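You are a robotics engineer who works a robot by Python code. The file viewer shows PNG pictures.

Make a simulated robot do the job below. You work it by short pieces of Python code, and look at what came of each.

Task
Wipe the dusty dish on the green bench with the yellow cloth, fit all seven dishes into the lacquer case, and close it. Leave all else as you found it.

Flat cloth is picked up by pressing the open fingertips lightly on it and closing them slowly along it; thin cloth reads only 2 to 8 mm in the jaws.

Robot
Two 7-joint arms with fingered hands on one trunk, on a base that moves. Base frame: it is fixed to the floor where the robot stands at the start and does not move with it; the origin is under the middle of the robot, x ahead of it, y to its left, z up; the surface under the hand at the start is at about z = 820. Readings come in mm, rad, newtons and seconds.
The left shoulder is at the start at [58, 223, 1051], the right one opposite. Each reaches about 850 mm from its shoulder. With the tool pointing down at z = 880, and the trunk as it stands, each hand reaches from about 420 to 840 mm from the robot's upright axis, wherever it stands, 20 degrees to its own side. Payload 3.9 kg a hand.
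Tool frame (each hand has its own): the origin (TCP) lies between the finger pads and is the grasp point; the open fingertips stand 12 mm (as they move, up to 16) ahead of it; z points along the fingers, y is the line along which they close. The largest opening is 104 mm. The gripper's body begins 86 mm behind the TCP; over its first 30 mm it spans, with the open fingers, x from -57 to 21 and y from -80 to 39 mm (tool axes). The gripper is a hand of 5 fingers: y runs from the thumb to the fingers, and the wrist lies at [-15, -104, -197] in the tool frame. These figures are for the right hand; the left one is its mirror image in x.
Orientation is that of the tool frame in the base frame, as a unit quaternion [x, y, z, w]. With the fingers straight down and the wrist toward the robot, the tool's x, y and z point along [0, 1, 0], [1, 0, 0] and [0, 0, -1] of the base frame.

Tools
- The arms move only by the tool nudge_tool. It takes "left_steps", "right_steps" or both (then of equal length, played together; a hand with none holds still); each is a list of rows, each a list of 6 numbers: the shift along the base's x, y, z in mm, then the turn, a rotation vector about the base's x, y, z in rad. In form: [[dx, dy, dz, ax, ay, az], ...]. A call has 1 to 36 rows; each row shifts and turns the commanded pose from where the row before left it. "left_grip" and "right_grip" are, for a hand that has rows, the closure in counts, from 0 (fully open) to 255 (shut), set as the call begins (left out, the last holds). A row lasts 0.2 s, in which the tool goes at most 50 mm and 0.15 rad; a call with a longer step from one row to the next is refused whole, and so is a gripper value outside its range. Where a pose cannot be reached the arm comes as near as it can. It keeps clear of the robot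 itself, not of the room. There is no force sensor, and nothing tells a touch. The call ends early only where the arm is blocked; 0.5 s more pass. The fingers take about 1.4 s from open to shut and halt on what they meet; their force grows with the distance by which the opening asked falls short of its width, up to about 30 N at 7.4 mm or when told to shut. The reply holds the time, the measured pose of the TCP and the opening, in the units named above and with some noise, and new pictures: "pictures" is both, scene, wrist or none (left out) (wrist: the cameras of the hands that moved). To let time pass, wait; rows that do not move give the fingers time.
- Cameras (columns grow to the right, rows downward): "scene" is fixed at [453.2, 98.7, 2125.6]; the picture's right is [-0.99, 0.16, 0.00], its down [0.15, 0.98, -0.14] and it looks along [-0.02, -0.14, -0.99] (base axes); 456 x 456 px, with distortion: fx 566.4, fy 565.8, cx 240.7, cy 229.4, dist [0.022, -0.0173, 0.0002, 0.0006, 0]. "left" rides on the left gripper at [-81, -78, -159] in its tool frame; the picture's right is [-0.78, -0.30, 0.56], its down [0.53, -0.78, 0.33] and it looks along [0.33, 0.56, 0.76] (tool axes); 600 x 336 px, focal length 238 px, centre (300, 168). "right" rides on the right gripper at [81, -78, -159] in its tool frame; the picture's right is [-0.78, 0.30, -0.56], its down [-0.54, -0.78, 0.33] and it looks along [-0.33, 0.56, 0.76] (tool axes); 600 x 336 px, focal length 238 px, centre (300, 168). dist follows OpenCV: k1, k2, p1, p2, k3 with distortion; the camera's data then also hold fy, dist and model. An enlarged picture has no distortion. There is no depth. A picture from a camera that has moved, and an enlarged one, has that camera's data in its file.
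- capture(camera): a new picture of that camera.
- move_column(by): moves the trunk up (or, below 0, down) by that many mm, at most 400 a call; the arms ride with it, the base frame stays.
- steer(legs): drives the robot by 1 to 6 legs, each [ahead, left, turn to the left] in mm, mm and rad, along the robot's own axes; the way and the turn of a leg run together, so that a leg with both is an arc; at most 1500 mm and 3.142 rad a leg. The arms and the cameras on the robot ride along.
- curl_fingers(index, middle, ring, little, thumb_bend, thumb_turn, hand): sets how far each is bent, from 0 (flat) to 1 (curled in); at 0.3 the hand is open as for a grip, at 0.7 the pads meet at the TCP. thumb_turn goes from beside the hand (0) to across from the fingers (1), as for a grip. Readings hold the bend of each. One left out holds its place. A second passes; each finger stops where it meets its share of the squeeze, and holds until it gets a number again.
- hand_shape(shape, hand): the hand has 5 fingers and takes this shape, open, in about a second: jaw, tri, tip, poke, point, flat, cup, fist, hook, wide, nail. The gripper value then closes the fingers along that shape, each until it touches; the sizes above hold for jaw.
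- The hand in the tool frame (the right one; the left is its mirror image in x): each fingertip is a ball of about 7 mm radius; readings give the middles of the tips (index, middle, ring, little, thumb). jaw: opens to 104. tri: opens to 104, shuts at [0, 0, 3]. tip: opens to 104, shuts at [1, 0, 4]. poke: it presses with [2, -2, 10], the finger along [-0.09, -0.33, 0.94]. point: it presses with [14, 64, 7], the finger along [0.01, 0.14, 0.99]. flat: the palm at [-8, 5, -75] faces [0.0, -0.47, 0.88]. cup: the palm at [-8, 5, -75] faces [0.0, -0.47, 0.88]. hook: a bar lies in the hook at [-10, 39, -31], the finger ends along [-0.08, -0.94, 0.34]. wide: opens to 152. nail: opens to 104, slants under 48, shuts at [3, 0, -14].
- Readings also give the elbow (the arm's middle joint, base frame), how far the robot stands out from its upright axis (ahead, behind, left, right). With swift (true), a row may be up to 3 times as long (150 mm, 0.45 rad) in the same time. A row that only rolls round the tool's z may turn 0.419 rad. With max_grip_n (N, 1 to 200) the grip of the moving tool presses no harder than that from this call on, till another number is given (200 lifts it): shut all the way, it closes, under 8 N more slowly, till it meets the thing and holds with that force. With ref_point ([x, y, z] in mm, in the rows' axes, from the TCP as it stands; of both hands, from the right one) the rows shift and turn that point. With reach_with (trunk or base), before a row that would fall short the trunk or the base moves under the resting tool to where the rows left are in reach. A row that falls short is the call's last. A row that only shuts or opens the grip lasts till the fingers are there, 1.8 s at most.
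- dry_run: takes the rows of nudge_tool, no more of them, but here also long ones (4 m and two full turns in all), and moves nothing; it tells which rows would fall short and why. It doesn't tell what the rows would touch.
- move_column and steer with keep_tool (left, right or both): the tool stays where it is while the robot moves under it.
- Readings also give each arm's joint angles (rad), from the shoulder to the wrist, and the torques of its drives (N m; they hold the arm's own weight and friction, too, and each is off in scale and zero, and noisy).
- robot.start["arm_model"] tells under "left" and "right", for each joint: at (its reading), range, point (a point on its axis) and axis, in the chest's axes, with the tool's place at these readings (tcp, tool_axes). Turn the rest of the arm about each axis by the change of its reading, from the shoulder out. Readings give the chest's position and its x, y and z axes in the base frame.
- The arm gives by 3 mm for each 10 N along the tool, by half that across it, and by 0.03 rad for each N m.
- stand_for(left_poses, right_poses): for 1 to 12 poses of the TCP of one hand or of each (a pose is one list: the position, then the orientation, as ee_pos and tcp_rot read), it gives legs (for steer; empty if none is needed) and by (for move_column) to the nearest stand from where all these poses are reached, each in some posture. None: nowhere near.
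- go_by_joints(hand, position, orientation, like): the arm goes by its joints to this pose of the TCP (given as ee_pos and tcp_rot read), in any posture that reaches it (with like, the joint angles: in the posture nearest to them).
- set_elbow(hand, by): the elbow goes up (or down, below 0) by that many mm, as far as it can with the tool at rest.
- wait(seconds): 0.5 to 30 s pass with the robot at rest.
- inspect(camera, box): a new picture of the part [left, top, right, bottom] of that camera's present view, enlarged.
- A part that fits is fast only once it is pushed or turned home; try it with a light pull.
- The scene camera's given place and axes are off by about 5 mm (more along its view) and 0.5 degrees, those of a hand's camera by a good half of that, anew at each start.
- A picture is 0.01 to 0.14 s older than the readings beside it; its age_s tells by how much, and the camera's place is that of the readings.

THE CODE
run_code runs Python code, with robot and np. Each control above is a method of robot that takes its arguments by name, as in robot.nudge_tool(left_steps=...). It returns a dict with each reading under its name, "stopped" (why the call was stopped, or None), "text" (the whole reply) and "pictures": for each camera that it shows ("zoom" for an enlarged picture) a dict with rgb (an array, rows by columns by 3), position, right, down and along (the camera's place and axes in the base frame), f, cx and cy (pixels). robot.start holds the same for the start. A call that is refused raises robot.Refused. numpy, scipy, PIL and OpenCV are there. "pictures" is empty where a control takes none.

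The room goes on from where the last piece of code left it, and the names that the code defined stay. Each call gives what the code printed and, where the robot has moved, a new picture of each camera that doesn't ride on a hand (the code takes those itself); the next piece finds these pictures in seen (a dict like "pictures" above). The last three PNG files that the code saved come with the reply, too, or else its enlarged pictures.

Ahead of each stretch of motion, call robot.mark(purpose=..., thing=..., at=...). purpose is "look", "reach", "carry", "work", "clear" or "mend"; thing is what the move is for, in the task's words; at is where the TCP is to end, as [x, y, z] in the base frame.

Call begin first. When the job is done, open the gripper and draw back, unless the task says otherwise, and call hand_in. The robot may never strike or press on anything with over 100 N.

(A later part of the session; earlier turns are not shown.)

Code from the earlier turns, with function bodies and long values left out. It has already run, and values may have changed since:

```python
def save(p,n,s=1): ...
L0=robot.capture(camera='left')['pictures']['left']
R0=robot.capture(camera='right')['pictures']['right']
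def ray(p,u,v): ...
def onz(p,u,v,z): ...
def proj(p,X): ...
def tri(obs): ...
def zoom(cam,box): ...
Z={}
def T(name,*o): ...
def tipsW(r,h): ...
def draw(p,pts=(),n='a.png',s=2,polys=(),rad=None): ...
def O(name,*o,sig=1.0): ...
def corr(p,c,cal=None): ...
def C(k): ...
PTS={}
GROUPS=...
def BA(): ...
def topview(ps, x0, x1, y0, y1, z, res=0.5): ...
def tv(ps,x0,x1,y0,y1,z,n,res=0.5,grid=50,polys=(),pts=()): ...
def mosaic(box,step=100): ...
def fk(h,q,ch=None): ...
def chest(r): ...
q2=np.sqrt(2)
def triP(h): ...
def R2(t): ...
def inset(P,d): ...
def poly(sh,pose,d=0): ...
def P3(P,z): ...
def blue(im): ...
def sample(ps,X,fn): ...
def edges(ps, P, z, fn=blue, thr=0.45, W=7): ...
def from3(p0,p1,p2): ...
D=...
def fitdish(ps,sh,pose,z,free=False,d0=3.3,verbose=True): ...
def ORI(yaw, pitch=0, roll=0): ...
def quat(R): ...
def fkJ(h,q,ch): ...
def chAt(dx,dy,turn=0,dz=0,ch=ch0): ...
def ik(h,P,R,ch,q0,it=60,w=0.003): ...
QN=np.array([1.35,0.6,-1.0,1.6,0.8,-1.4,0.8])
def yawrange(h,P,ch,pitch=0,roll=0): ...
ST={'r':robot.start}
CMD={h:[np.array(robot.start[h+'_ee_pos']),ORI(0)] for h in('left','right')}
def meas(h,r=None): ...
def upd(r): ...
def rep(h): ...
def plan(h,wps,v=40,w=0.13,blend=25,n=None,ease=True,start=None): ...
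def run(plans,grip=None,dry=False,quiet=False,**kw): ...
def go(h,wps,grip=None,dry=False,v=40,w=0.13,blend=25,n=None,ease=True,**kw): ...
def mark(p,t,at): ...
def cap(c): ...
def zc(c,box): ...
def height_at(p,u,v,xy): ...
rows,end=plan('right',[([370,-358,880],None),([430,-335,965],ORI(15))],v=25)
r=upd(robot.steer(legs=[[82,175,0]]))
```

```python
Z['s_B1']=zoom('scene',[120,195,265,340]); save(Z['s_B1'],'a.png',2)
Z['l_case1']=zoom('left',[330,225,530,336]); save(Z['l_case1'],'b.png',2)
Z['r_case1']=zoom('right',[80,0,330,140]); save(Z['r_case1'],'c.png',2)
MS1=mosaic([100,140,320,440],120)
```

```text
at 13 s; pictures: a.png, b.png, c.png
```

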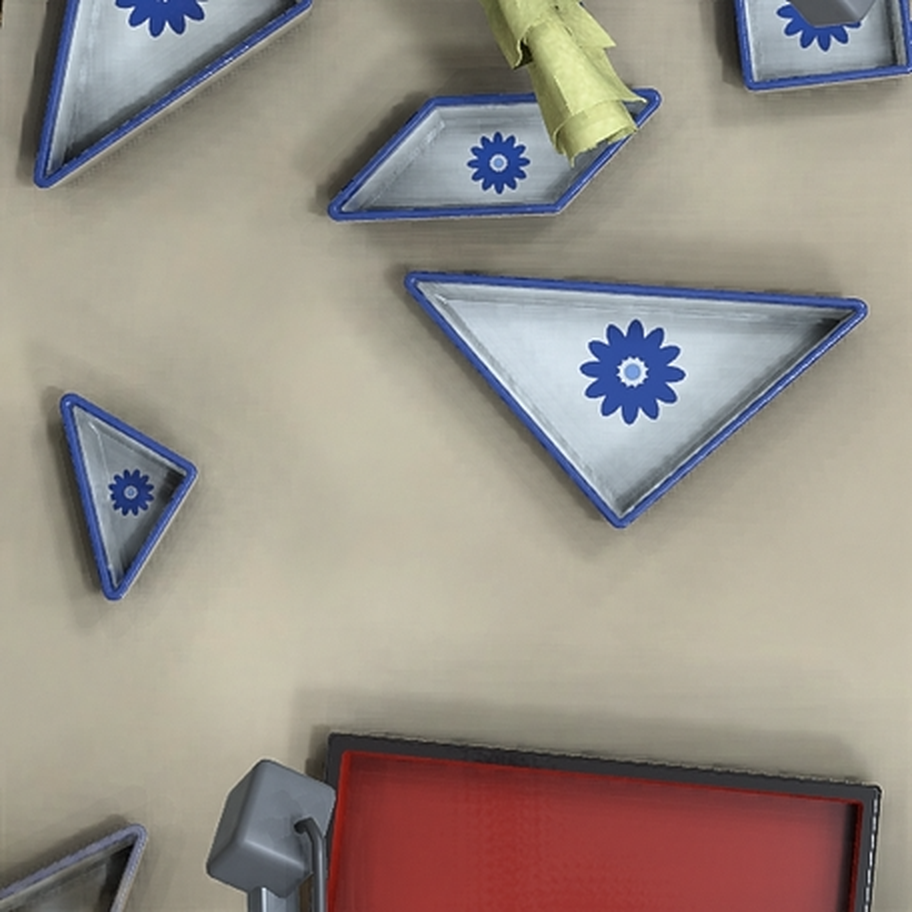

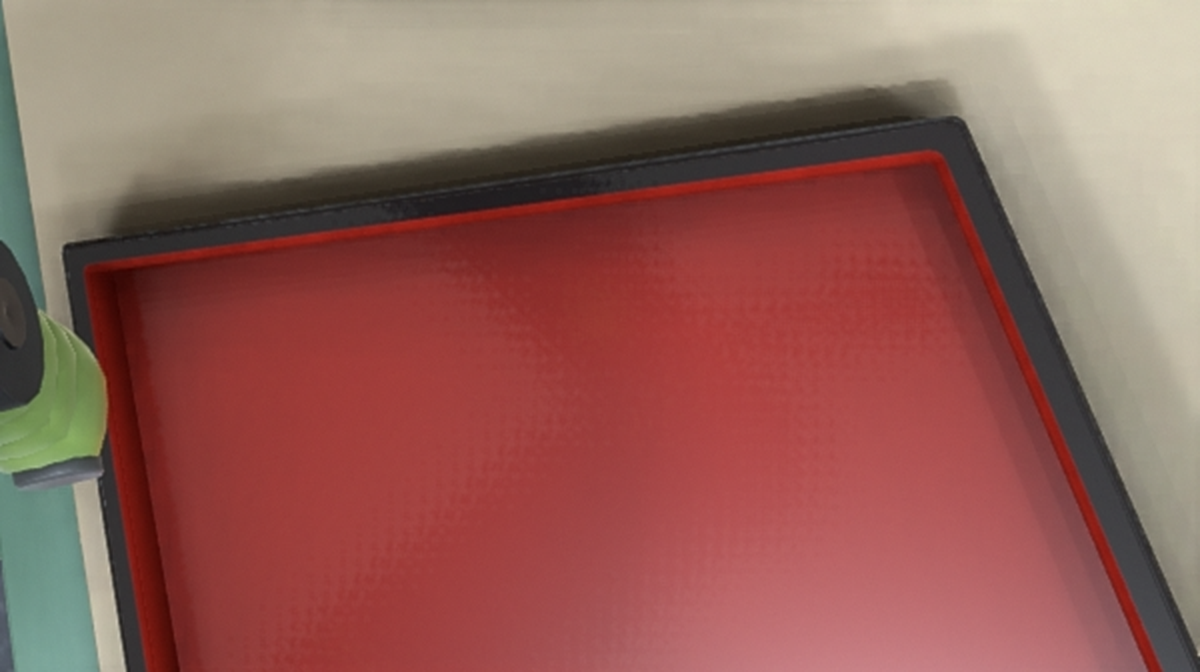

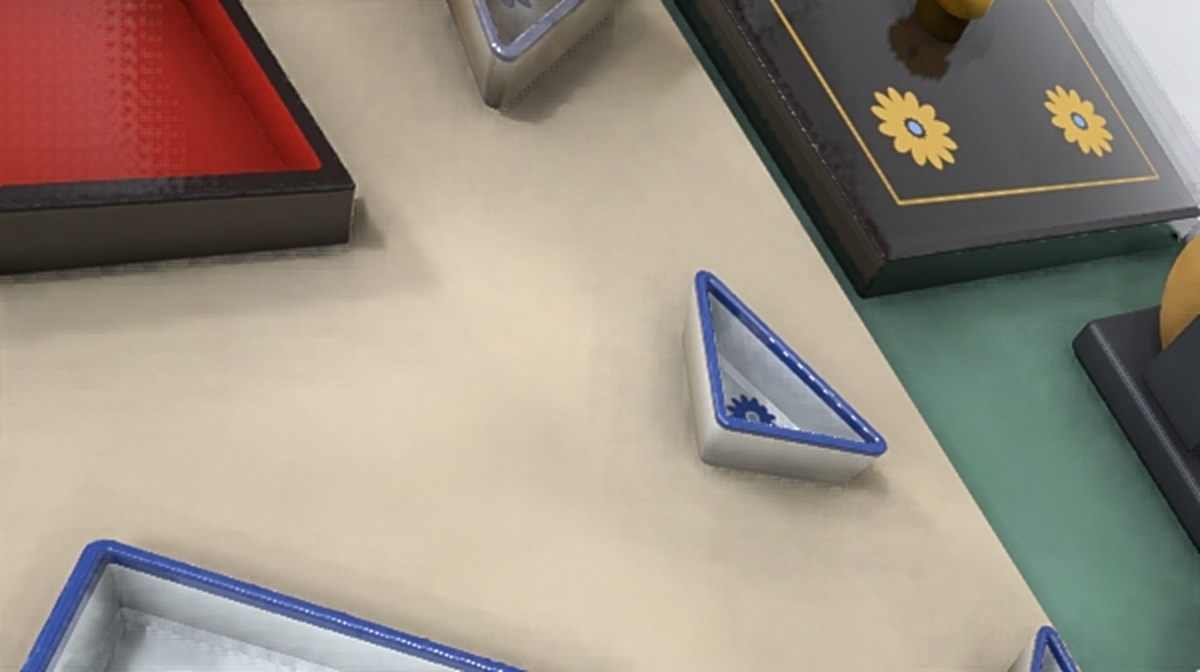

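```python
O('fl1',('l_lid1',599,190),('r_case1',1079,120));O('fl2',('l_lid1',671,370),('r_case1',915,128));O('fl3',('l_lid1',385,299))
O('fl4',('l_lid1',427,471),('l_M1',90,102),('s_lid',506,660)); GROUPS['lidtop'].append('fl4')
O('knob',('l_lid1',499,304),sig=1.5)
O('Mfl',('l_M1',260,386));O('M0',('l_M1',243,267),sig=1.5);O('M1',('l_M1',434,421),('r_case1',507,50),sig=1.5)
O('S2fl',('l_M1',900,250),('s_B1',131,492),('l_lid',830,596),('l_lid1',1166,606),('r_case1',754,415))
O('Bfl',('s_B1',632,372),('l_B',562,516),('r_B1',379,191)); O('Pfl',('s_B1',498,163),('l_B',791,249))
O('S1fl',('s_B',215,323),('r_B1',715,443)); O('Qfl',('r_B1',427,625))
GROUPS['flo']+=['S2fl','Bfl','Pfl','S1fl']
O('B0',('s_B1',622,521),('r_B1',289,43),('l_B',332,541),('r_case1',103,551),sig=1.5); O('B2',('s_B1',860,307),('r_B1',119,374),sig=1.5); O('B1',('s_B1',412,278),('r_B1',614,146),sig=1.5)
O('S20',('s_B1',191,471),('l_M1',1023,298),('r_case1',723,423),sig=1.5);O('S21',('s_B1',68,401),('l_M1',1021,107),('r_case1',878,447),sig=1.5);O('S22',('s_B1',114,593),('l_M1',740,274),('r_case1',704,278),sig=1.5)
GROUPS['rim']+=['B0','B2','S20','S21','S22']
O('Cin',('l_case1',940,150),('r_case1',322,169),('s_B1',343,751),sig=1.5);O('Cout',('l_case1',960,118),('r_case1',354,185),sig=1.5)
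O('Cin2',('l_case1',85,264),('s_case',85,801),sig=1.5); GROUPS['caserim'].append('Cin2')
res=BA()
for n in('A0','Afl','board','cl1','Cin','Cin2','knob','fl1','M0'): print(n,*res[n])
ZR=PTS['A0'][2]; ZC=PTS['Cin'][2]
print('case foot',height_at(C('r_case1'),349/2,242/2,PTS['Cout'][:2]))
b=onz(C('r_case1'),885/2,261/2,PTS['fl1'][2]-1);print('lid foot',b,height_at(C('r_case1'),864/2,296/2,b[:2]))
b=onz(C('r_case1'),717/2,428/2,ZR-1);print('dish foot',b,height_at(C('r_case1'),704/2,462/2,b[:2]))
# case floor: foot of the left inner wall
a=PTS['Cin2']; 
for (u,v) in[(120,272),(178,670)]:
    p=C('l_case1'); d=ray(p,u/2,v/2); nn=np.array([np.sin(np.radians(14.7)),np.cos(np.radians(14.7)),0]); t=((a-p['position'])@nn)/(d@nn); print('floor',p['position']+t*d)
```

```text
s [-0.87  1.93  8.76] [-5.9  -1.55  9.27] sd [3.08 3.13 1.26] [2.41 2.52 1.04]
l [-3.06  0.73  0.35] [ 4.88 -0.33  2.48] sd [0.61 0.66 0.82] [2.25 1.93 1.39]
r [-0.48  0.69 -1.57] [2.88 0.76 8.  ] sd [0.63 0.54 0.8 ] [1.66 2.25 1.55]
rms 0.5064584114233015 []
A0 [ 577.22 -175.84  856.5 ] [0.75 0.54 0.87]
Afl [ 629.6  -193.63  837.43] [0.75 0.53 0.84]
board [ 659.69 -309.88  832.25] [1.01 0.77 1.18]
cl1 [ 407.34 -280.56  823.58] [0.77 0.61 1.81]
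Cin [604.1   90.53 854.25] [0.71 0.51 1.08]
Cin2 [651.52 266.97 854.24] [0.91 0.78 1.12]
knob [887.63  80.06 866.17] [1.62 0.82 2.46]
fl1 [923.31  18.   847.09] [1.17 0.68 1.13]
M0 [752.14 128.57 856.47] [0.88 0.62 0.87]
case foot [607.8   83.93 833.69]
lid foot [758.57   6.1  846.09] [758.65   5.85 827.78]
dish foot [638.89 -15.66 855.5 ] [639.38 -17.   839.46]
floor [650.33 267.28 832.77]
floor [566.57 289.25 839.37]
at 13 s; pictures: none, as the robot has not moved
```

```python
MS0=[corr({**p},'s') for p in []] or None
def rawmosaic(box,step=100):
    ps=[]
    for u in range(box[0],box[2],step-6):
        for v in range(box[1],box[3],step-6):
            u_=min(u,456-step);v_=min(v,456-step); ps.append(zoom('scene',[u_,v_,u_+step,v_+step]))
    return ps
MS1=[corr(p,'s') for p in rawmosaic([100,140,320,440],120)]
ZB=PTS['board'][2]
for k in('A','S1','Q','P'): D[k]=(D[k][0],fitdish([C('s_A'),C('s_B')],*D[k],ZR-0.7,free=True))
for k in('B','S2'): D[k]=(D[k][0],fitdish(MS1,*D[k],ZR-0.7,free=True))
fitdish([C('r_B1')],*D['B'],ZR-0.7,free=True); fitdish([C('l_M1')],*D['S2'],ZR-0.7,free=True)
m2=onz(C('s_dust'),442/2,776/2,ZR)[:2]; D['M']=('M',from3(PTS['M0'][:2],PTS['M1'][:2],m2)); print(D['M'][1][:2],np.degrees(D['M'][1][2]))
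def sided(sh,pose,X):
    P=poly(sh,pose,0); e=np.roll(P,-1,0)-P; e/=np.linalg.norm(e,axis=1)[:,None]; N=np.c_[-e[:,1],e[:,0]]; return ((X[:2]-P)*N).sum(1)
for u,v in[(400,587),(560,492),(760,377),(150,538),(250,603)]: print('foot',sided(*D['Q'],onz(C('r_q'),u/2,v/2,ZB)))
for u,v in[(420,70),(600,205),(400,55),(620,205)]: print('floor edge',sided(*D['Q'],onz(C('r_q'),u/2,v/2,837.4)))
draw(C('r_q'),[],'a.png',polys=[P3(poly(*D['Q'],0.8),ZR-1),P3(poly(*D['Q'],0.8),ZB),P3(poly(*D['Q'],3.8),837.4)])
draw(C('r_A'),[],'b.png',polys=[P3(poly(*D['S1'],0.8),ZR-1),P3(poly(*D['S1'],0.8),ZB),P3(poly(*D['A'],0.8),ZB),P3(poly(*D['A'],0.8),ZR-1)])
```

```text
L [ 629.63 -194.17] ang 161.0 d 2.47 rms 0.10 n [52 77 51] w [2.9, 3.4, 2.6]
S [ 496.29 -189.38] ang 5.0 d 2.48 rms 0.07 n [20 32 20] w [3.0, 2.9, 3.4]
Q [ 394.13 -146.49] ang -2.7 d 2.42 rms 0.23 n [22 22 22 22] w [2.8, 2.9, 2.8, 3.0]
P [ 519.27 -109.36] ang -7.2 d 2.55 rms 0.15 n [17 21 25 21] w [3.4, 3.0, 2.9, 2.2]
L [483.37 -26.21] ang 76.8 d 2.52 rms 0.11 n [52 76 52] w [2.0, 3.1, 2.8]
S [667.83 -12.97] ang -175.1 d 2.53 rms 0.11 n [20 31 19] w [2.9, 3.6, 2.6]
L [482.75 -26.17] ang 77.0 d 2.53 rms 0.15 n [45 61  5] w [2.6, 2.4, 2.9]
S [668.23 -13.49] ang -175.2 d 2.45 rms 0.11 n [20 32 18] w [2.9, 3.4, 2.5]
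[720.01 145.33] -27.5396310443029
foot [50.89 59.53 12.75  4.11]
foot [33.39 59.61 30.25  4.03]
foot [ 8.53 60.05 55.11  3.59]
foot [59.43 46.12  4.21 17.52]
foot [59.76 54.46  3.88  9.18]
floor edge [ 5.19 23.83 58.45 39.81]
floor edge [ 5.83 41.81 57.81 21.83]
floor edge [ 5.12 21.9  58.52 41.74]
floor edge [ 4.36 42.63 59.28 21.01]
at 13 s; pictures: a.png, b.png
```

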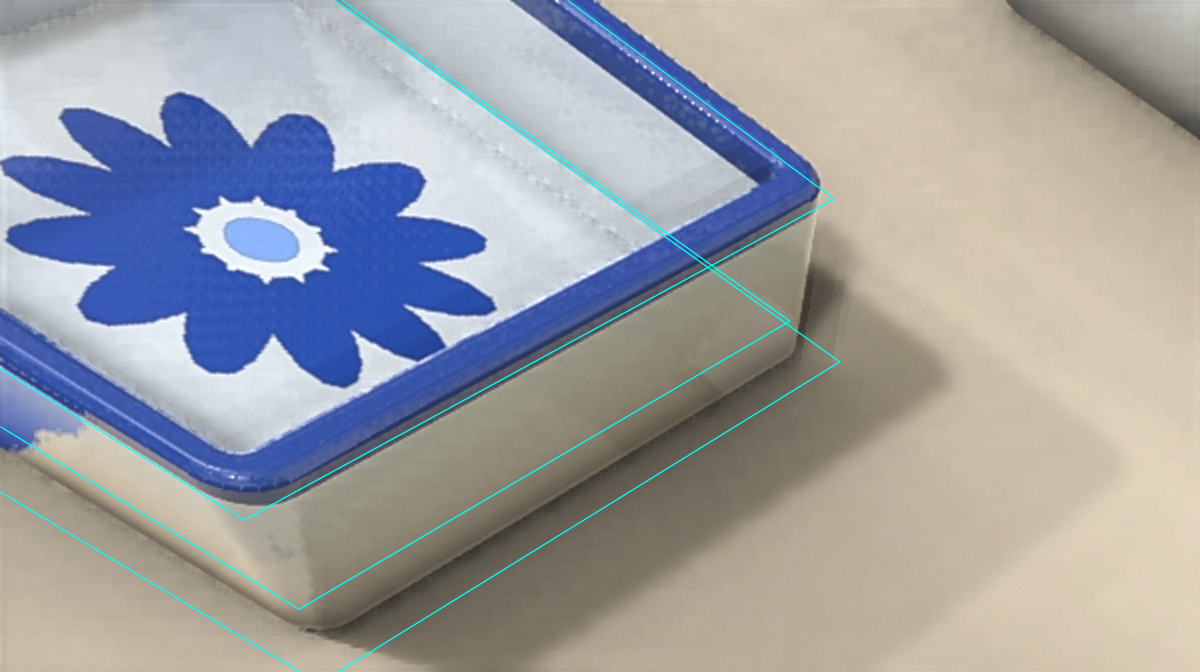

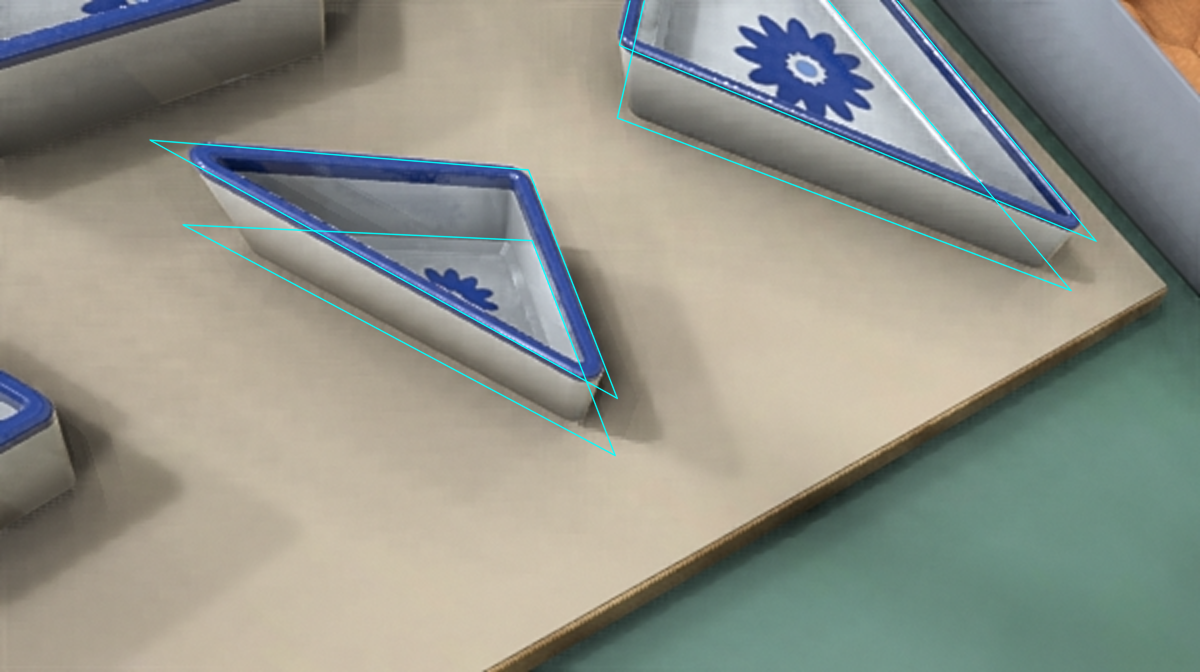

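```python
mark('reach','dusty dish',[725,178,848])
r=upd(robot.hand_shape(shape='tri',hand='left')); print(r['left_fingertips'],r['left_bend'],r['left_grip_width'])
save(zoom('left',[150,100,450,336]),'a.png',2)
print(poly(*D['M'],2.3))
```

```text
[[-9.0, 57.7, 3.2], [8.9, 59.2, 3.7], [26.1, -7.1, -50.1], [37.6, -9.0, -54.7], [-0.2, -59.3, 2.3]] [0.31, 0.3, 0.92, 0.92, 0.3, 0.97] 102.0
[[754.75 127.22]
 [730.1  205.58]
 [676.38 102.57]]
at 14 s; pictures: scene, a.png
```

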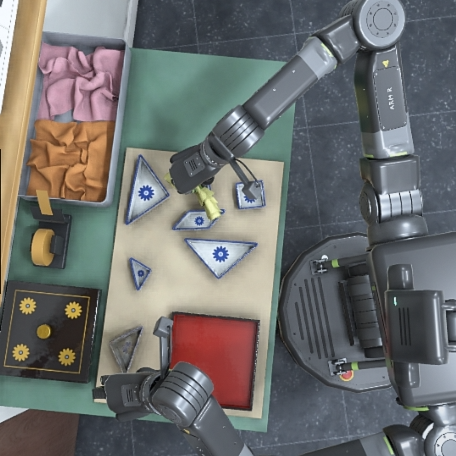

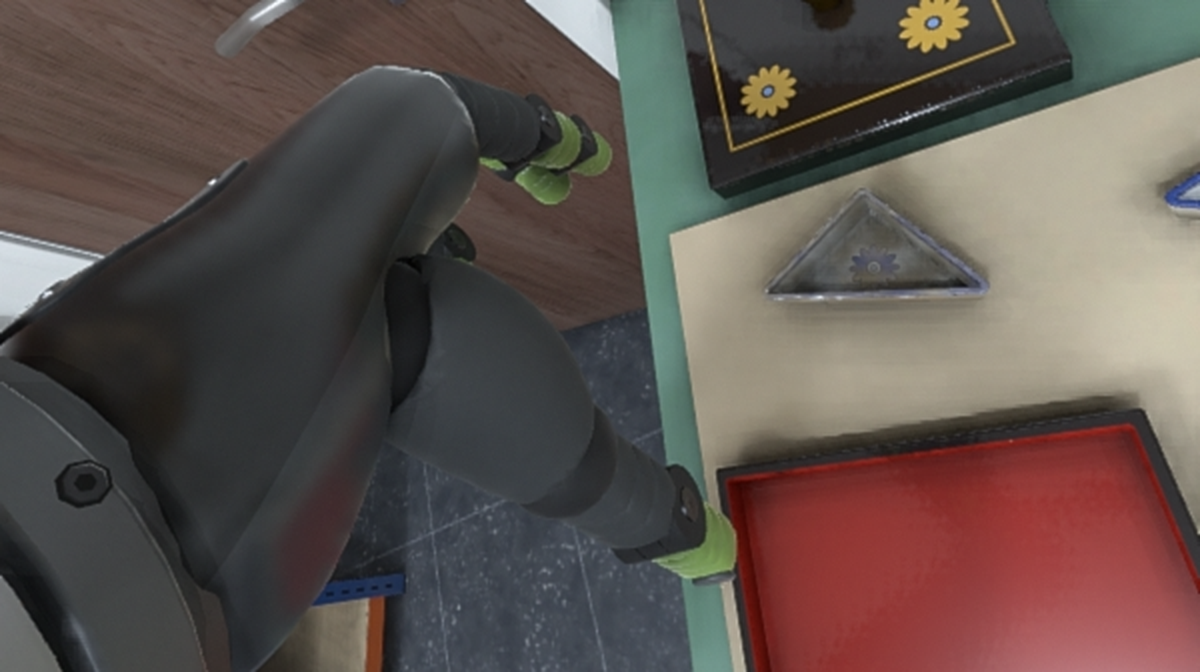

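```python
def handballs(h,P,R,gap=0):
    B=[]
    def seg(a,b,r0,r1,n=5):
        for t in np.linspace(0,1,n): B.append(np.r_[np.array(a)*(1-t)+np.array(b)*t,r0+(r1-r0)*t])
    g=gap/2
    seg([6,7+g,4],[6,27+g*.6,-32],8,10); seg([6,27+g*.6,-32],[8,30,-70],10,12)
    seg([0,-8-g,3],[2,-32-g*.6,-35],8,12); seg([2,-32-g*.6,-35],[0,-35,-85],13,20)
    for x,z in((-11,-22),(-28,-27),(-45,-38)): seg([x,20,z],[x,30,-70],10,12,3)
    for x in(5,-17,-40): seg([x,22,-78],[x*.6-6,-25,-125],18,22,4)
    seg([-15,-35,-130],[-15,-104,-197],40,45,4); seg([81,-78,-159],[10,-80,-170],24,14,4)
    B=np.array(B)
    if h=='left': B[:,0]*=-1
    return np.c_[B[:,:3]@R.T+P,B[:,3]]
def clear(A,B):
    d=np.linalg.norm(A[:,None,:3]-B[None,:,:3],axis=2)-A[:,None,3]-B[None,:,3]; i,j=np.unravel_index(d.argmin(),d.shape); return round(d.min(),1),int(i),int(j)
def u2(deg): return np.array([np.cos(np.radians(deg)),np.sin(np.radians(deg))])
def Mxy(s,t):
    sh,po=D['M']; a=np.degrees(po[2]); return po[:2]+(t-45*q2/3)*u2(a)+s*u2(a+90)
aM=np.degrees(D['M'][1][2]); tipM=poly(*D['M'],2.3)[1]; bis=aM-67.5
RL=ORI(bis+90-3,5,36); gp=np.r_[tipM+26*u2(bis),847]; PL=gp-RL@[0,0,3]
print(bis,gp,PL); LB=handballs('left',PL,RL,28); print('lowest',(LB[:,2]-LB[:,3]).min())
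for yaw,pi,ro in[(62,0,0),(62,15,0),(62,15,-10),(45,10,-15),(45,15,-20),(30,10,-20),(17,10,-25),(90,20,0),(107,20,0)]:
    R=ORI(yaw,pi,ro)
    print(yaw,pi,ro,[clear(handballs('right',np.r_[Mxy(s,t),847]-R@[0,-4,3.5],R),LB) for s,t in[(-15,17),(0,30),(0,17),(12,17)]], ik('right',np.r_[Mxy(0,25),850],R,chest(ST['r']),QN)[1].round(1))
q,e,pts=ik('left',PL,RL,chest(ST['r']),ST['r']['left_joint angles']); print(q,e,pts[3],pts[5])
RW=ORI(55,10,-10)
pl=plan('left',[(PL-RL@[0,0,60],RL),(PL,RL)]); pr=plan('right',[(np.r_[Mxy(-10,20)+[-20,-30],940],RW),(np.r_[Mxy(0,20),880],RW),(np.r_[Mxy(12,17),850],RW)])
run({'left':pl,'right':pr},dry=True);
```

```text
-95.0396310443029 [727.81 179.68 847.  ] [727.85 181.45 849.42]
lowest 837.0825736595516
62 0 0 [(np.float64(16.5), 20, 0), (np.float64(4.8), 2, 0), (np.float64(4.8), 20, 1), (np.float64(-3.8), 20, 2)] 0.0
62 15 0 [(np.float64(20.8), 0, 10), (np.float64(9.2), 1, 0), (np.float64(9.5), 0, 10), (np.float64(4.3), 0, 10)] 0.0
62 15 -10 [(np.float64(21.2), 0, 10), (np.float64(9.1), 1, 0), (np.float64(9.9), 0, 10), (np.float64(2.0), 20, 2)] 0.0
45 10 -15 [(np.float64(21.9), 0, 10), (np.float64(6.4), 1, 0), (np.float64(11.2), 1, 0), (np.float64(3.0), 20, 1)] 0.0
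45 15 -20 [(np.float64(22.5), 0, 10), (np.float64(8.2), 1, 0), (np.float64(12.3), 0, 10), (np.float64(4.4), 1, 0)] 0.0
30 10 -20 [(np.float64(23.6), 1, 0), (np.float64(7.5), 1, 0), (np.float64(10.0), 1, 0), (np.float64(1.0), 1, 0)] 0.0
17 10 -25 [(np.float64(24.8), 1, 0), (np.float64(8.5), 0, 0), (np.float64(10.8), 1, 0), (np.float64(0.6), 1, 0)] 0.0
90 20 0 [(np.float64(22.7), 0, 10), (np.float64(13.2), 20, 1), (np.float64(9.8), 0, 10), (np.float64(1.0), 23, 3)] 0.0
107 20 0 [(np.float64(18.2), 26, 3), (np.float64(7.7), 23, 2), (np.float64(6.0), 26, 4), (np.float64(-3.0), 26, 4)] 16.0
[ 1.26  0.44 -0.99  1.44  1.04 -0.9   0.86] 0.0047929547207622054 [411.71 523.17 920.35] [629.74 324.6  990.5 ]
13 rows: right hand would fall short: row 10, 11, 12, 13 (row 10: joint 1, 2 at its end (1 is at the shoulder); short by 21.0 mm and 0.0 rad; another posture of the arm reaches the last pose; with reach_with the robot looks for a place from which the rows are in reach)
left fingertips at the last pose, as now bent (base frame): [[783.0, 166.0, 859.0], [787.0, 180.0, 847.0], [725.0, 234.0, 875.0], [724.0, 246.0, 872.0], [669.0, 190.0, 844.0]]
right fingertips at the last pose, as now bent (base frame): [[723.0, 164.0, 848.0], [731.0, 138.0, 906.0], [743.0, 126.0, 909.0], [753.0, 118.0, 912.0], [717.0, 150.0, 846.0]]
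at 14 s; pictures: scene
```

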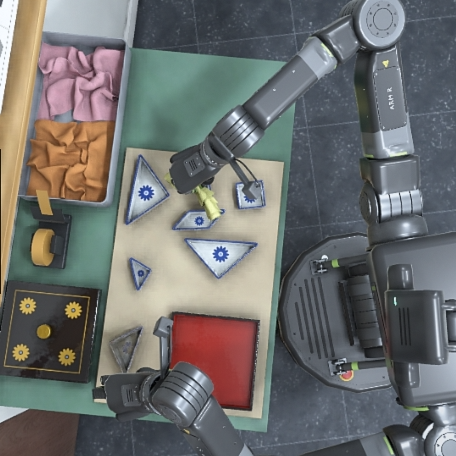

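```python
mark('reach','dusty dish',PL)
r=go('left',[(PL-RL@[0,0,70],RL),(PL-RL@[0,0,25],RL)],grip=135,v=38)
r=go('left',[(PL,RL)],v=12)
print(r['left_fingertips'],r['left_elbow'],r['left_joint angles']); print(tipsW(r,'left'))
p=zc('left',[200,110,440,280]); draw(p,tipsW(r,'left')[[0,1,4]],'a.png',rad=7,polys=[P3(poly(*D['M'],1),ZR-1)])
save(zoom('scene',[85,310,185,410]),'b.png',2)
```

```text
left pos [727.9 197.5 869.7] err [-0.26  1.25  0.13] rot mrad [ 0.92  1.25 -0.11] w 48.4 t 16.9 stop None
left pos [728.1 182.3 852.1] err [0.25 0.85 2.68] rot mrad [ 2.15 -0.21  0.36] w 48.4 t 18.1 stop None
[[-8.9, 32.4, 4.6], [8.7, 30.9, 4.3], [25.6, -6.5, -56.3], [37.0, -7.8, -62.1], [0.4, -33.1, 2.8]] [404.0, 494.1, 881.2] [1.121, 0.34, -0.723, 1.452, 0.915, -1.065, 0.738]
[[758.55 168.   856.4 ]
 [759.95 182.38 846.24]
 [726.56 236.79 882.03]
 [727.21 249.46 879.95]
 [695.48 185.57 846.72]]
at 18 s; pictures: scene, a.png, b.png
```

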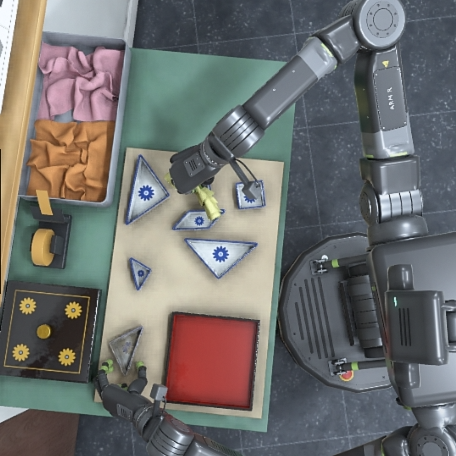

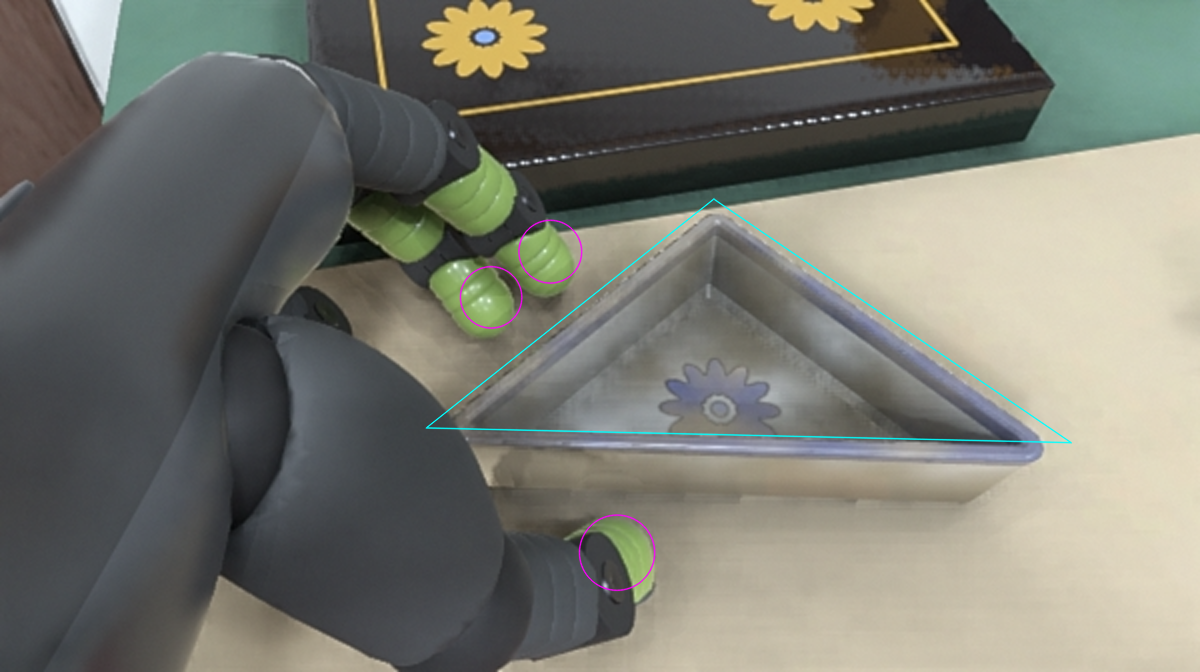

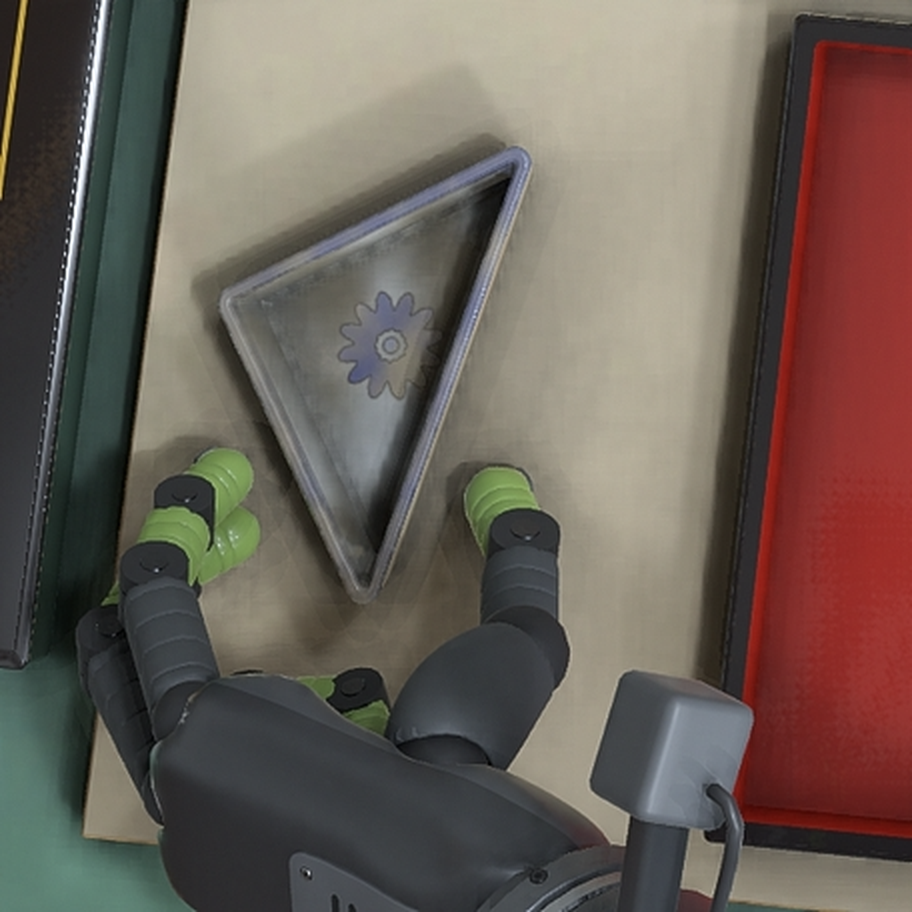

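```python
P_,R_=meas('left'); 
Pc,Rc=meas('left',robot.start); off=Rc.T@(L0['position']-Pc); print(off)
for i in range(2):
    z=zoom('left',[200,110,440,280]); print(z['position'],P_+R_@off,z['age_s'],z['f'],z['cx'],z['cy'],z['rgb'].shape)
Z['l_M2']=z
draw(C('l_M2'),tipsW(ST['r'],'left')[[0,1,4]],'a.png',rad=7,polys=[P3(poly(*D['M'],1),ZR-1)])
Z['s_M2']=zoom('scene',[85,310,185,410]);draw(C('s_M2'),tipsW(ST['r'],'left')[[0,1,4]],'b.png',rad=7,polys=[P3(poly(*D['M'],1),ZR-1)])
```

```text
[ -81.77  -78.83 -160.3 ]
[ 638.9  224.1 1019.9] [ 638.88  222.84 1022.38] 0.047 470.4 260.5 114.6 (336, 600, 3)
[ 638.9  224.1 1019.9] [ 638.88  222.84 1022.38] 0.047 470.4 260.5 114.6 (336, 600, 3)
at 18 s; pictures: a.png, b.png
```

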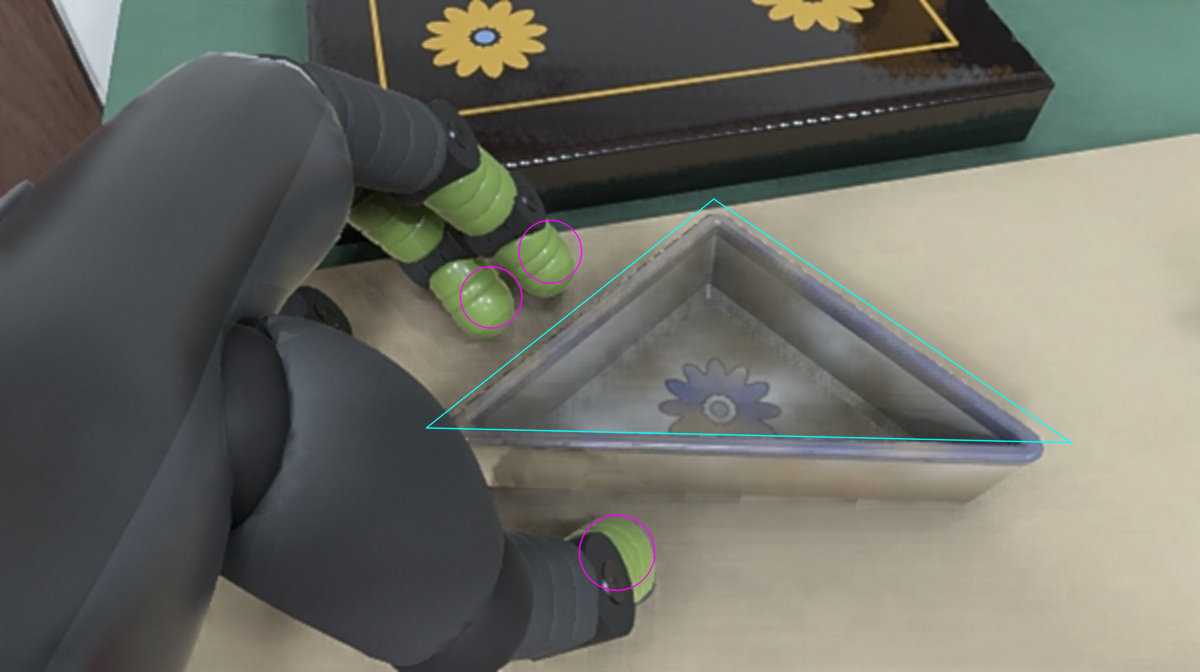

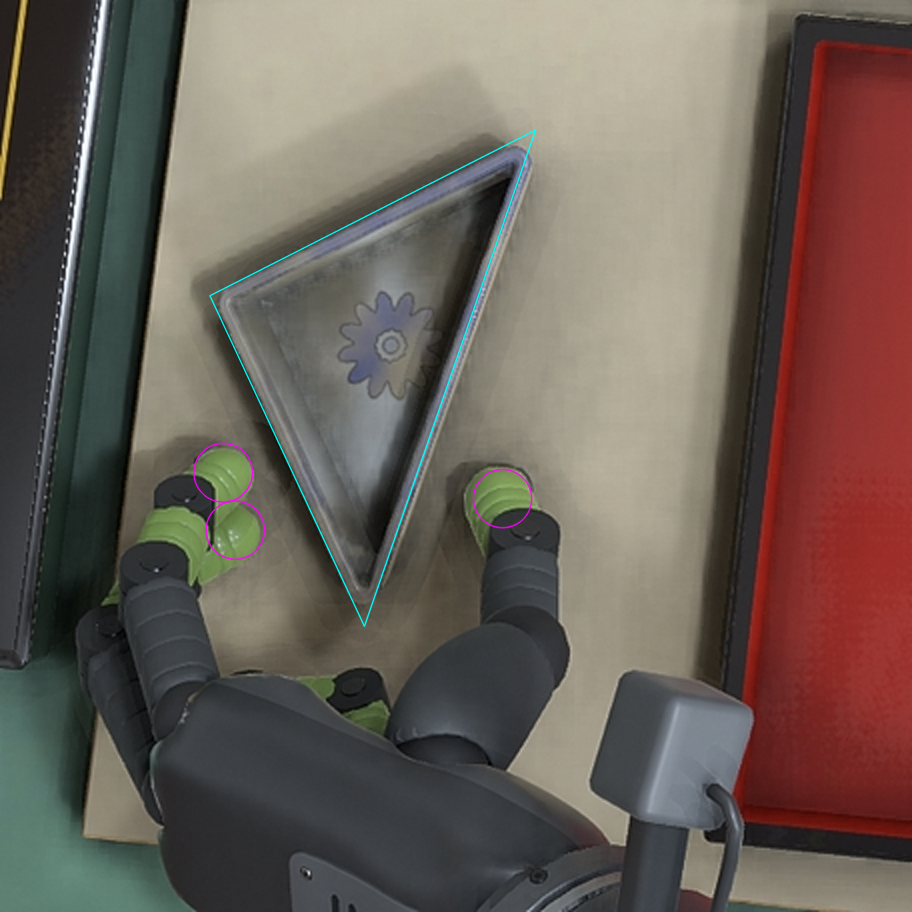

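```python
def camframe(p):
    B=np.stack([p['right'],p['down'],p['along']],1); u,_,vt=np.linalg.svd(B); return u@vt
TC={}
for h,p in(('left',L0),('right',R0)):
    Pc,Rc=meas(h,robot.start); TC[h]=(Rc.T@(p['position']-Pc),Rc.T@camframe(p))
print(TC['left'][0],TC['right'][0])
def nowpose(h,p=None):
    p=p or robot.capture(camera=h)['pictures'][h]; R=camframe(p)@TC[h][1].T; return p['position']-R@TC[h][0],R
D['M'][1][:2]=PTS['Mfl'][:2]; print(D['M'][1], nowpose('left')[0])
mark('work','dusty dish',PL)
r=go('left',[(PL+[-1,0,0],RL)],grip=255,n=5,max_grip_n=12)
print(r['left_fingertips'],r['left_bend'])
draw(zc('left',[200,110,440,280]),[],'a.png',rad=7,polys=[P3(poly(*D['M'],1),ZR-1)])
draw(zc('scene',[85,310,185,410]),tipsW(r,'left')[[0,1,4]],'b.png',rad=7,polys=[P3(poly(*D['M'],1),ZR-1)])
```

```text
[ -81.77  -78.83 -160.3 ] [  80.53  -78.73 -159.58]
[719.05 145.81  -0.48] [727.57 183.73 849.29]
left pos [725.8 183.3 850.2] err [-1.05  1.85  0.78] rot mrad [2.56 0.26 1.81] w 18.2 t 20.7 stop None
[[-9.2, 18.3, 4.3], [8.5, 9.1, 3.6], [24.4, -7.4, -62.4], [36.0, -7.1, -67.5], [1.1, -18.3, 3.2]] [0.62, 0.69, 0.99, 1.0, 0.61, 1.0]
at 21 s; pictures: scene, a.png, b.png
```

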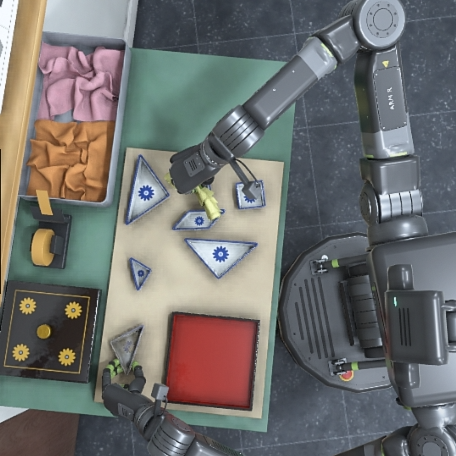

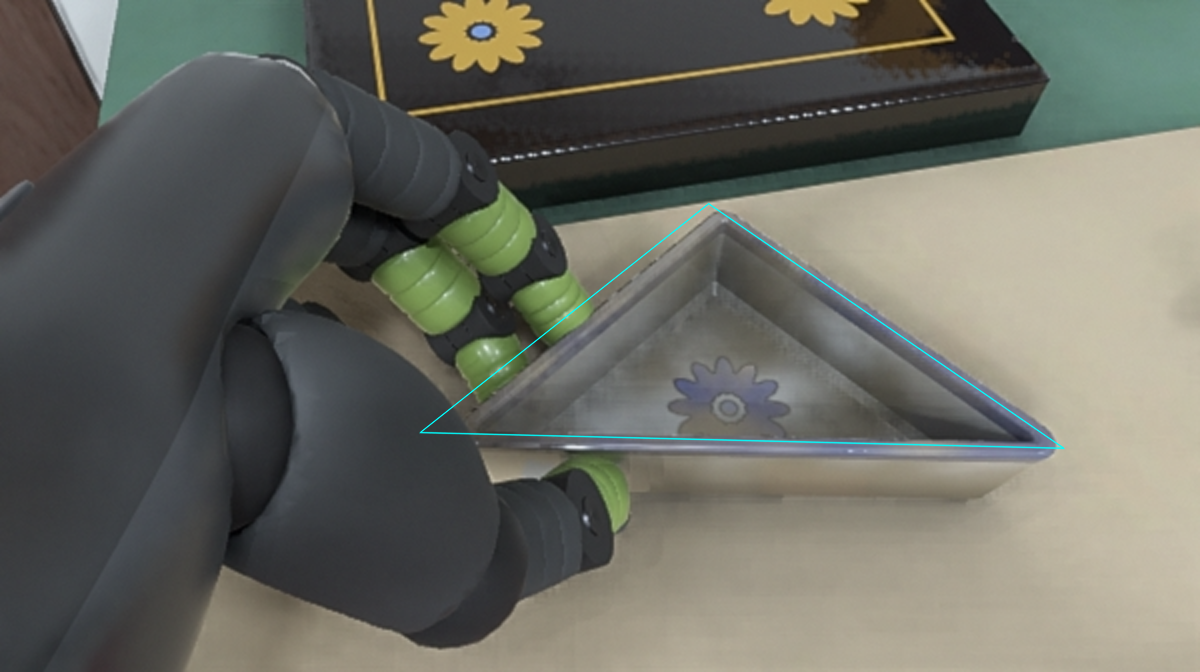

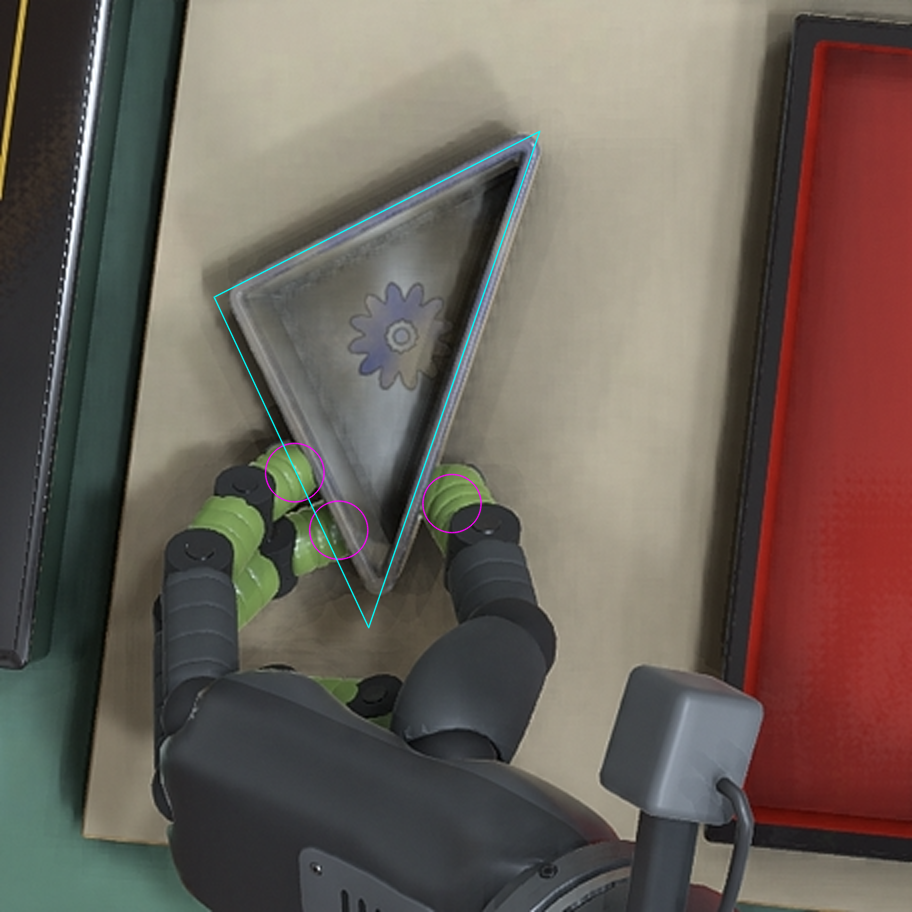

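```python
D['M'][1][:2]=onz(zc('scene',[85,310,185,410]),401/2,335/2,837.4)[:2]; D['M'][1][2]=np.radians(-27.0); print(D['M'])
ch=chest(ST['r']); q0=np.array(ST['r']['right_joint angles'])
RW=ORI(52,12,-10); PH=np.array([660,50,950.])
for seed in([1.35,0.6,-1.0,1.6,0.8,-1.4,0.8],[1.6,0.6,-1.5,1.2,1.2,-0.8,0.3],[1.2,0.4,-0.6,1.2,0.8,-1.,0.]):
    q1,e,pts=ik('right',PH,RW,ch,seed); print(q1,e,pts[3])
print(np.array([fkJ('right',q0+(q1-q0)*t,ch)[0] for t in np.linspace(0,1,7)]))
q2,e,pts=ik('right',np.r_[Mxy(0,20),850],RW,ch,q1); print(q2,e,pts[3])
```

```text
('M', array([716.15, 143.66,  -0.47]))
[ 1.48  0.74 -0.97  1.55  1.67 -1.17 -0.15] 0.004494186353778568 [ 387.29 -258.04  996.89]
[ 1.5   0.75 -0.99  1.55  1.69 -1.16 -0.16] 0.0004813217690605621 [ 386.56 -259.89 1000.96]
[ 1.37  0.67 -0.77  1.55  1.56 -1.29 -0.15] 0.018082204781196785 [ 392.83 -241.52  968.14]
[[ 506.78 -157.57  969.15]
 [ 527.02 -188.06  965.26]
 [ 552.08 -191.44  949.06]
 [ 583.85 -164.51  932.18]
 [ 617.64 -109.87  924.66]
 [ 645.36  -34.96  931.12]
 [ 660.     49.99  949.99]]
[ 1.37  0.43 -1.01  1.28  1.48 -1.02 -0.23] 0.00031585867109022194 [ 427.11 -171.41  948.75]
at 21 s; pictures: 111_zoom.png
```

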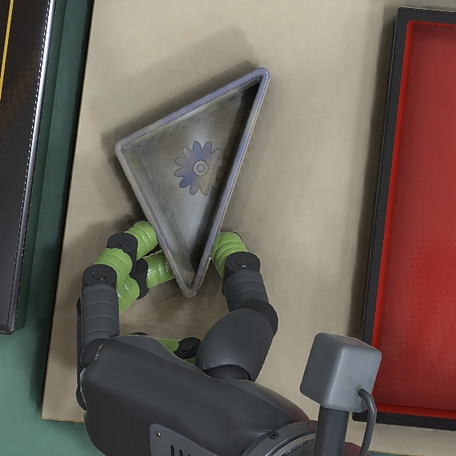

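```python
q1,e,pts=ik('right',PH,RW,ch,[1.6,0.88,-1.2,1.55,1.85,-1.05,-0.15],w=1e-5); print(q1,e,pts[3])
PH=np.array([665,60,955.])
mark('carry','yellow cloth',PH)
r=upd(robot.go_by_joints(hand='right',position=PH.tolist(),orientation=quat(RW),like=q1.tolist()))
CMD['right']=[PH,RW]; rep('right'); print(r['right_elbow'],r['right_joint angles'],r['right_fingertips']); rep('left')
save(cap('left'),'a.png',2); save(cap('right'),'b.png',2); save(zoom('scene',[70,230,250,410]),'c.png',2)
```

```text
[ 1.64  0.8  -1.21  1.55  1.81 -1.04 -0.18] 8.798026977853807e-06 [ 381.28 -270.57 1031.62]
Traceback (most recent call last):
  File "code35", line 5, in <module>
    r=upd(robot.go_by_joints(hand='right',position=PH.tolist(),orientation=quat(RW),like=q1.tolist()))
          ~~~~~~~~~~~~~~~~~~^^^^^^^^^^^^^^^^^^^^^^^^^^^^^^^^^^^^^^^^^^^^^^^^^^^^^^^^^^^^^^^^^^^^^^^^^
Refused: it found no way there; nothing moved
at 21 s; pictures: scene
```

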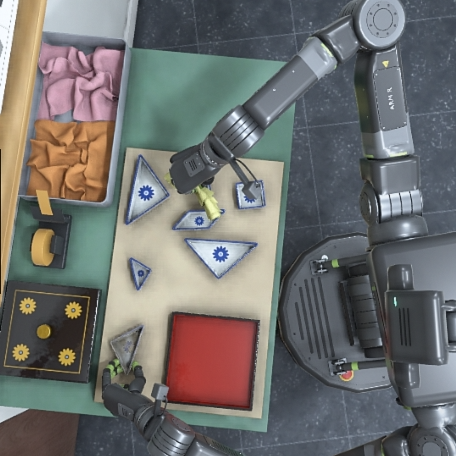

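```python
done=False
for PH,RH in[(np.array([640,20,985.]),ORI(45,10,-8)),(np.array([610,-40,985.]),ORI(35,5,-5))]:
    q1,e,pts=ik('right',PH,RH,ch,[1.55,0.88,-1.1,1.55,1.75,-1.15,-0.05],w=1e-5); print(q1,e,pts[3])
    print(np.array([fkJ('right',q0+(q1-q0)*t,ch)[0] for t in np.linspace(0,1,7)]).min(0))
    mark('carry','yellow cloth',PH)
    try:
        r=upd(robot.go_by_joints(hand='right',position=PH.tolist(),orientation=quat(RH),like=q1.tolist())); done=True; break
    except robot.Refused as ex: print(ex)
if done:
    CMD['right']=[PH,RH]; rep('right'); print(r['right_elbow'],r['right_joint angles'],r['right_fingertips']); rep('left')
    save(cap('left'),'a.png',2); save(cap('right'),'b.png',2); save(zoom('scene',[70,230,250,410]),'c.png',2)
```

```text
[ 1.6   0.86 -1.03  1.68  1.64 -1.19  0.04] 8.221454617347826e-08 [ 366.14 -285.74 1028.14]
[ 506.78 -184.37  949.39]
it found no way there; nothing moved
[ 1.62  1.02 -1.02  1.83  1.56 -1.29  0.22] 9.028909125679143e-08 [ 327.12 -318.28 1037.6 ]
[ 506.78 -187.63  953.78]
it found no way there; nothing moved
at 21 s; pictures: scene
```

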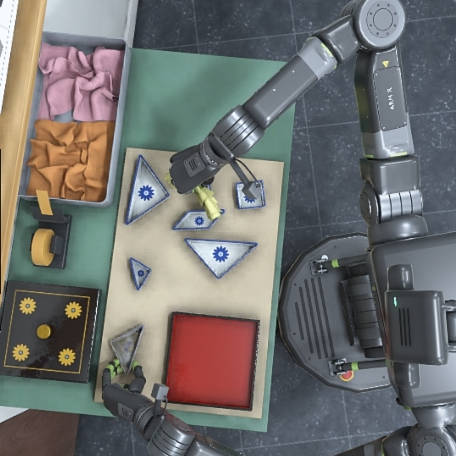

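```python
mark('carry','yellow cloth',[665,60,935])
r=upd(robot.set_elbow(hand='right',by=-150)); print(r['stopped'],r['right_elbow'],r['right_joint angles'],r['right_fingertips'],r['chest position']); CMD['right']=list(meas('right')); rep('right'); rep('left')
go('right',[(np.r_[Mxy(-10,20)+[-20,-30],930],RW),(np.r_[Mxy(0,20),890],RW),(np.r_[Mxy(8,17),850],RW)],dry=True);
```

```text
None [181.6, -371.6, 1072.0] [-0.867, 1.651, 1.442, 2.173, 1.559, -1.292, 0.459] [[1.6, 4.1, 3.5], [-8.7, -1.8, -59.1], [-24.8, -4.0, -65.4], [-36.8, -4.1, -69.7], [-1.3, -11.7, 3.6]] [101.7, 171.8, 1055.4]
right pos [ 507.4 -159.1  967.2] err [0. 0. 0.] rot mrad [0. 0. 0.] w 0.1 t 23.0 stop None
left pos [725.8 183.2 850.2] err [-1.05  1.75  0.78] rot mrad [ 2.15 -0.21  0.36] w 16.5 t 23.0 stop None
Traceback (most recent call last):
  File "code37", line 4, in <module>
    go('right',[(np.r_[Mxy(-10,20)+[-20,-30],930],RW),(np.r_[Mxy(0,20),890],RW),(np.r_[Mxy(8,17),850],RW)],dry=True);
                       ~~~^^^^^^^^
  File "code30", line 19, in Mxy
    sh,po=D['M']; a=np.degrees(po[2]); return po[:2]+(t-45*q2/3)*u2(a)+s*u2(a+90)
                                                     ~~~~~~~~~~~^~~~~~
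ValueError: operands could not be broadcast together with shapes (7,) (2,)
at 23 s; pictures: scene
```

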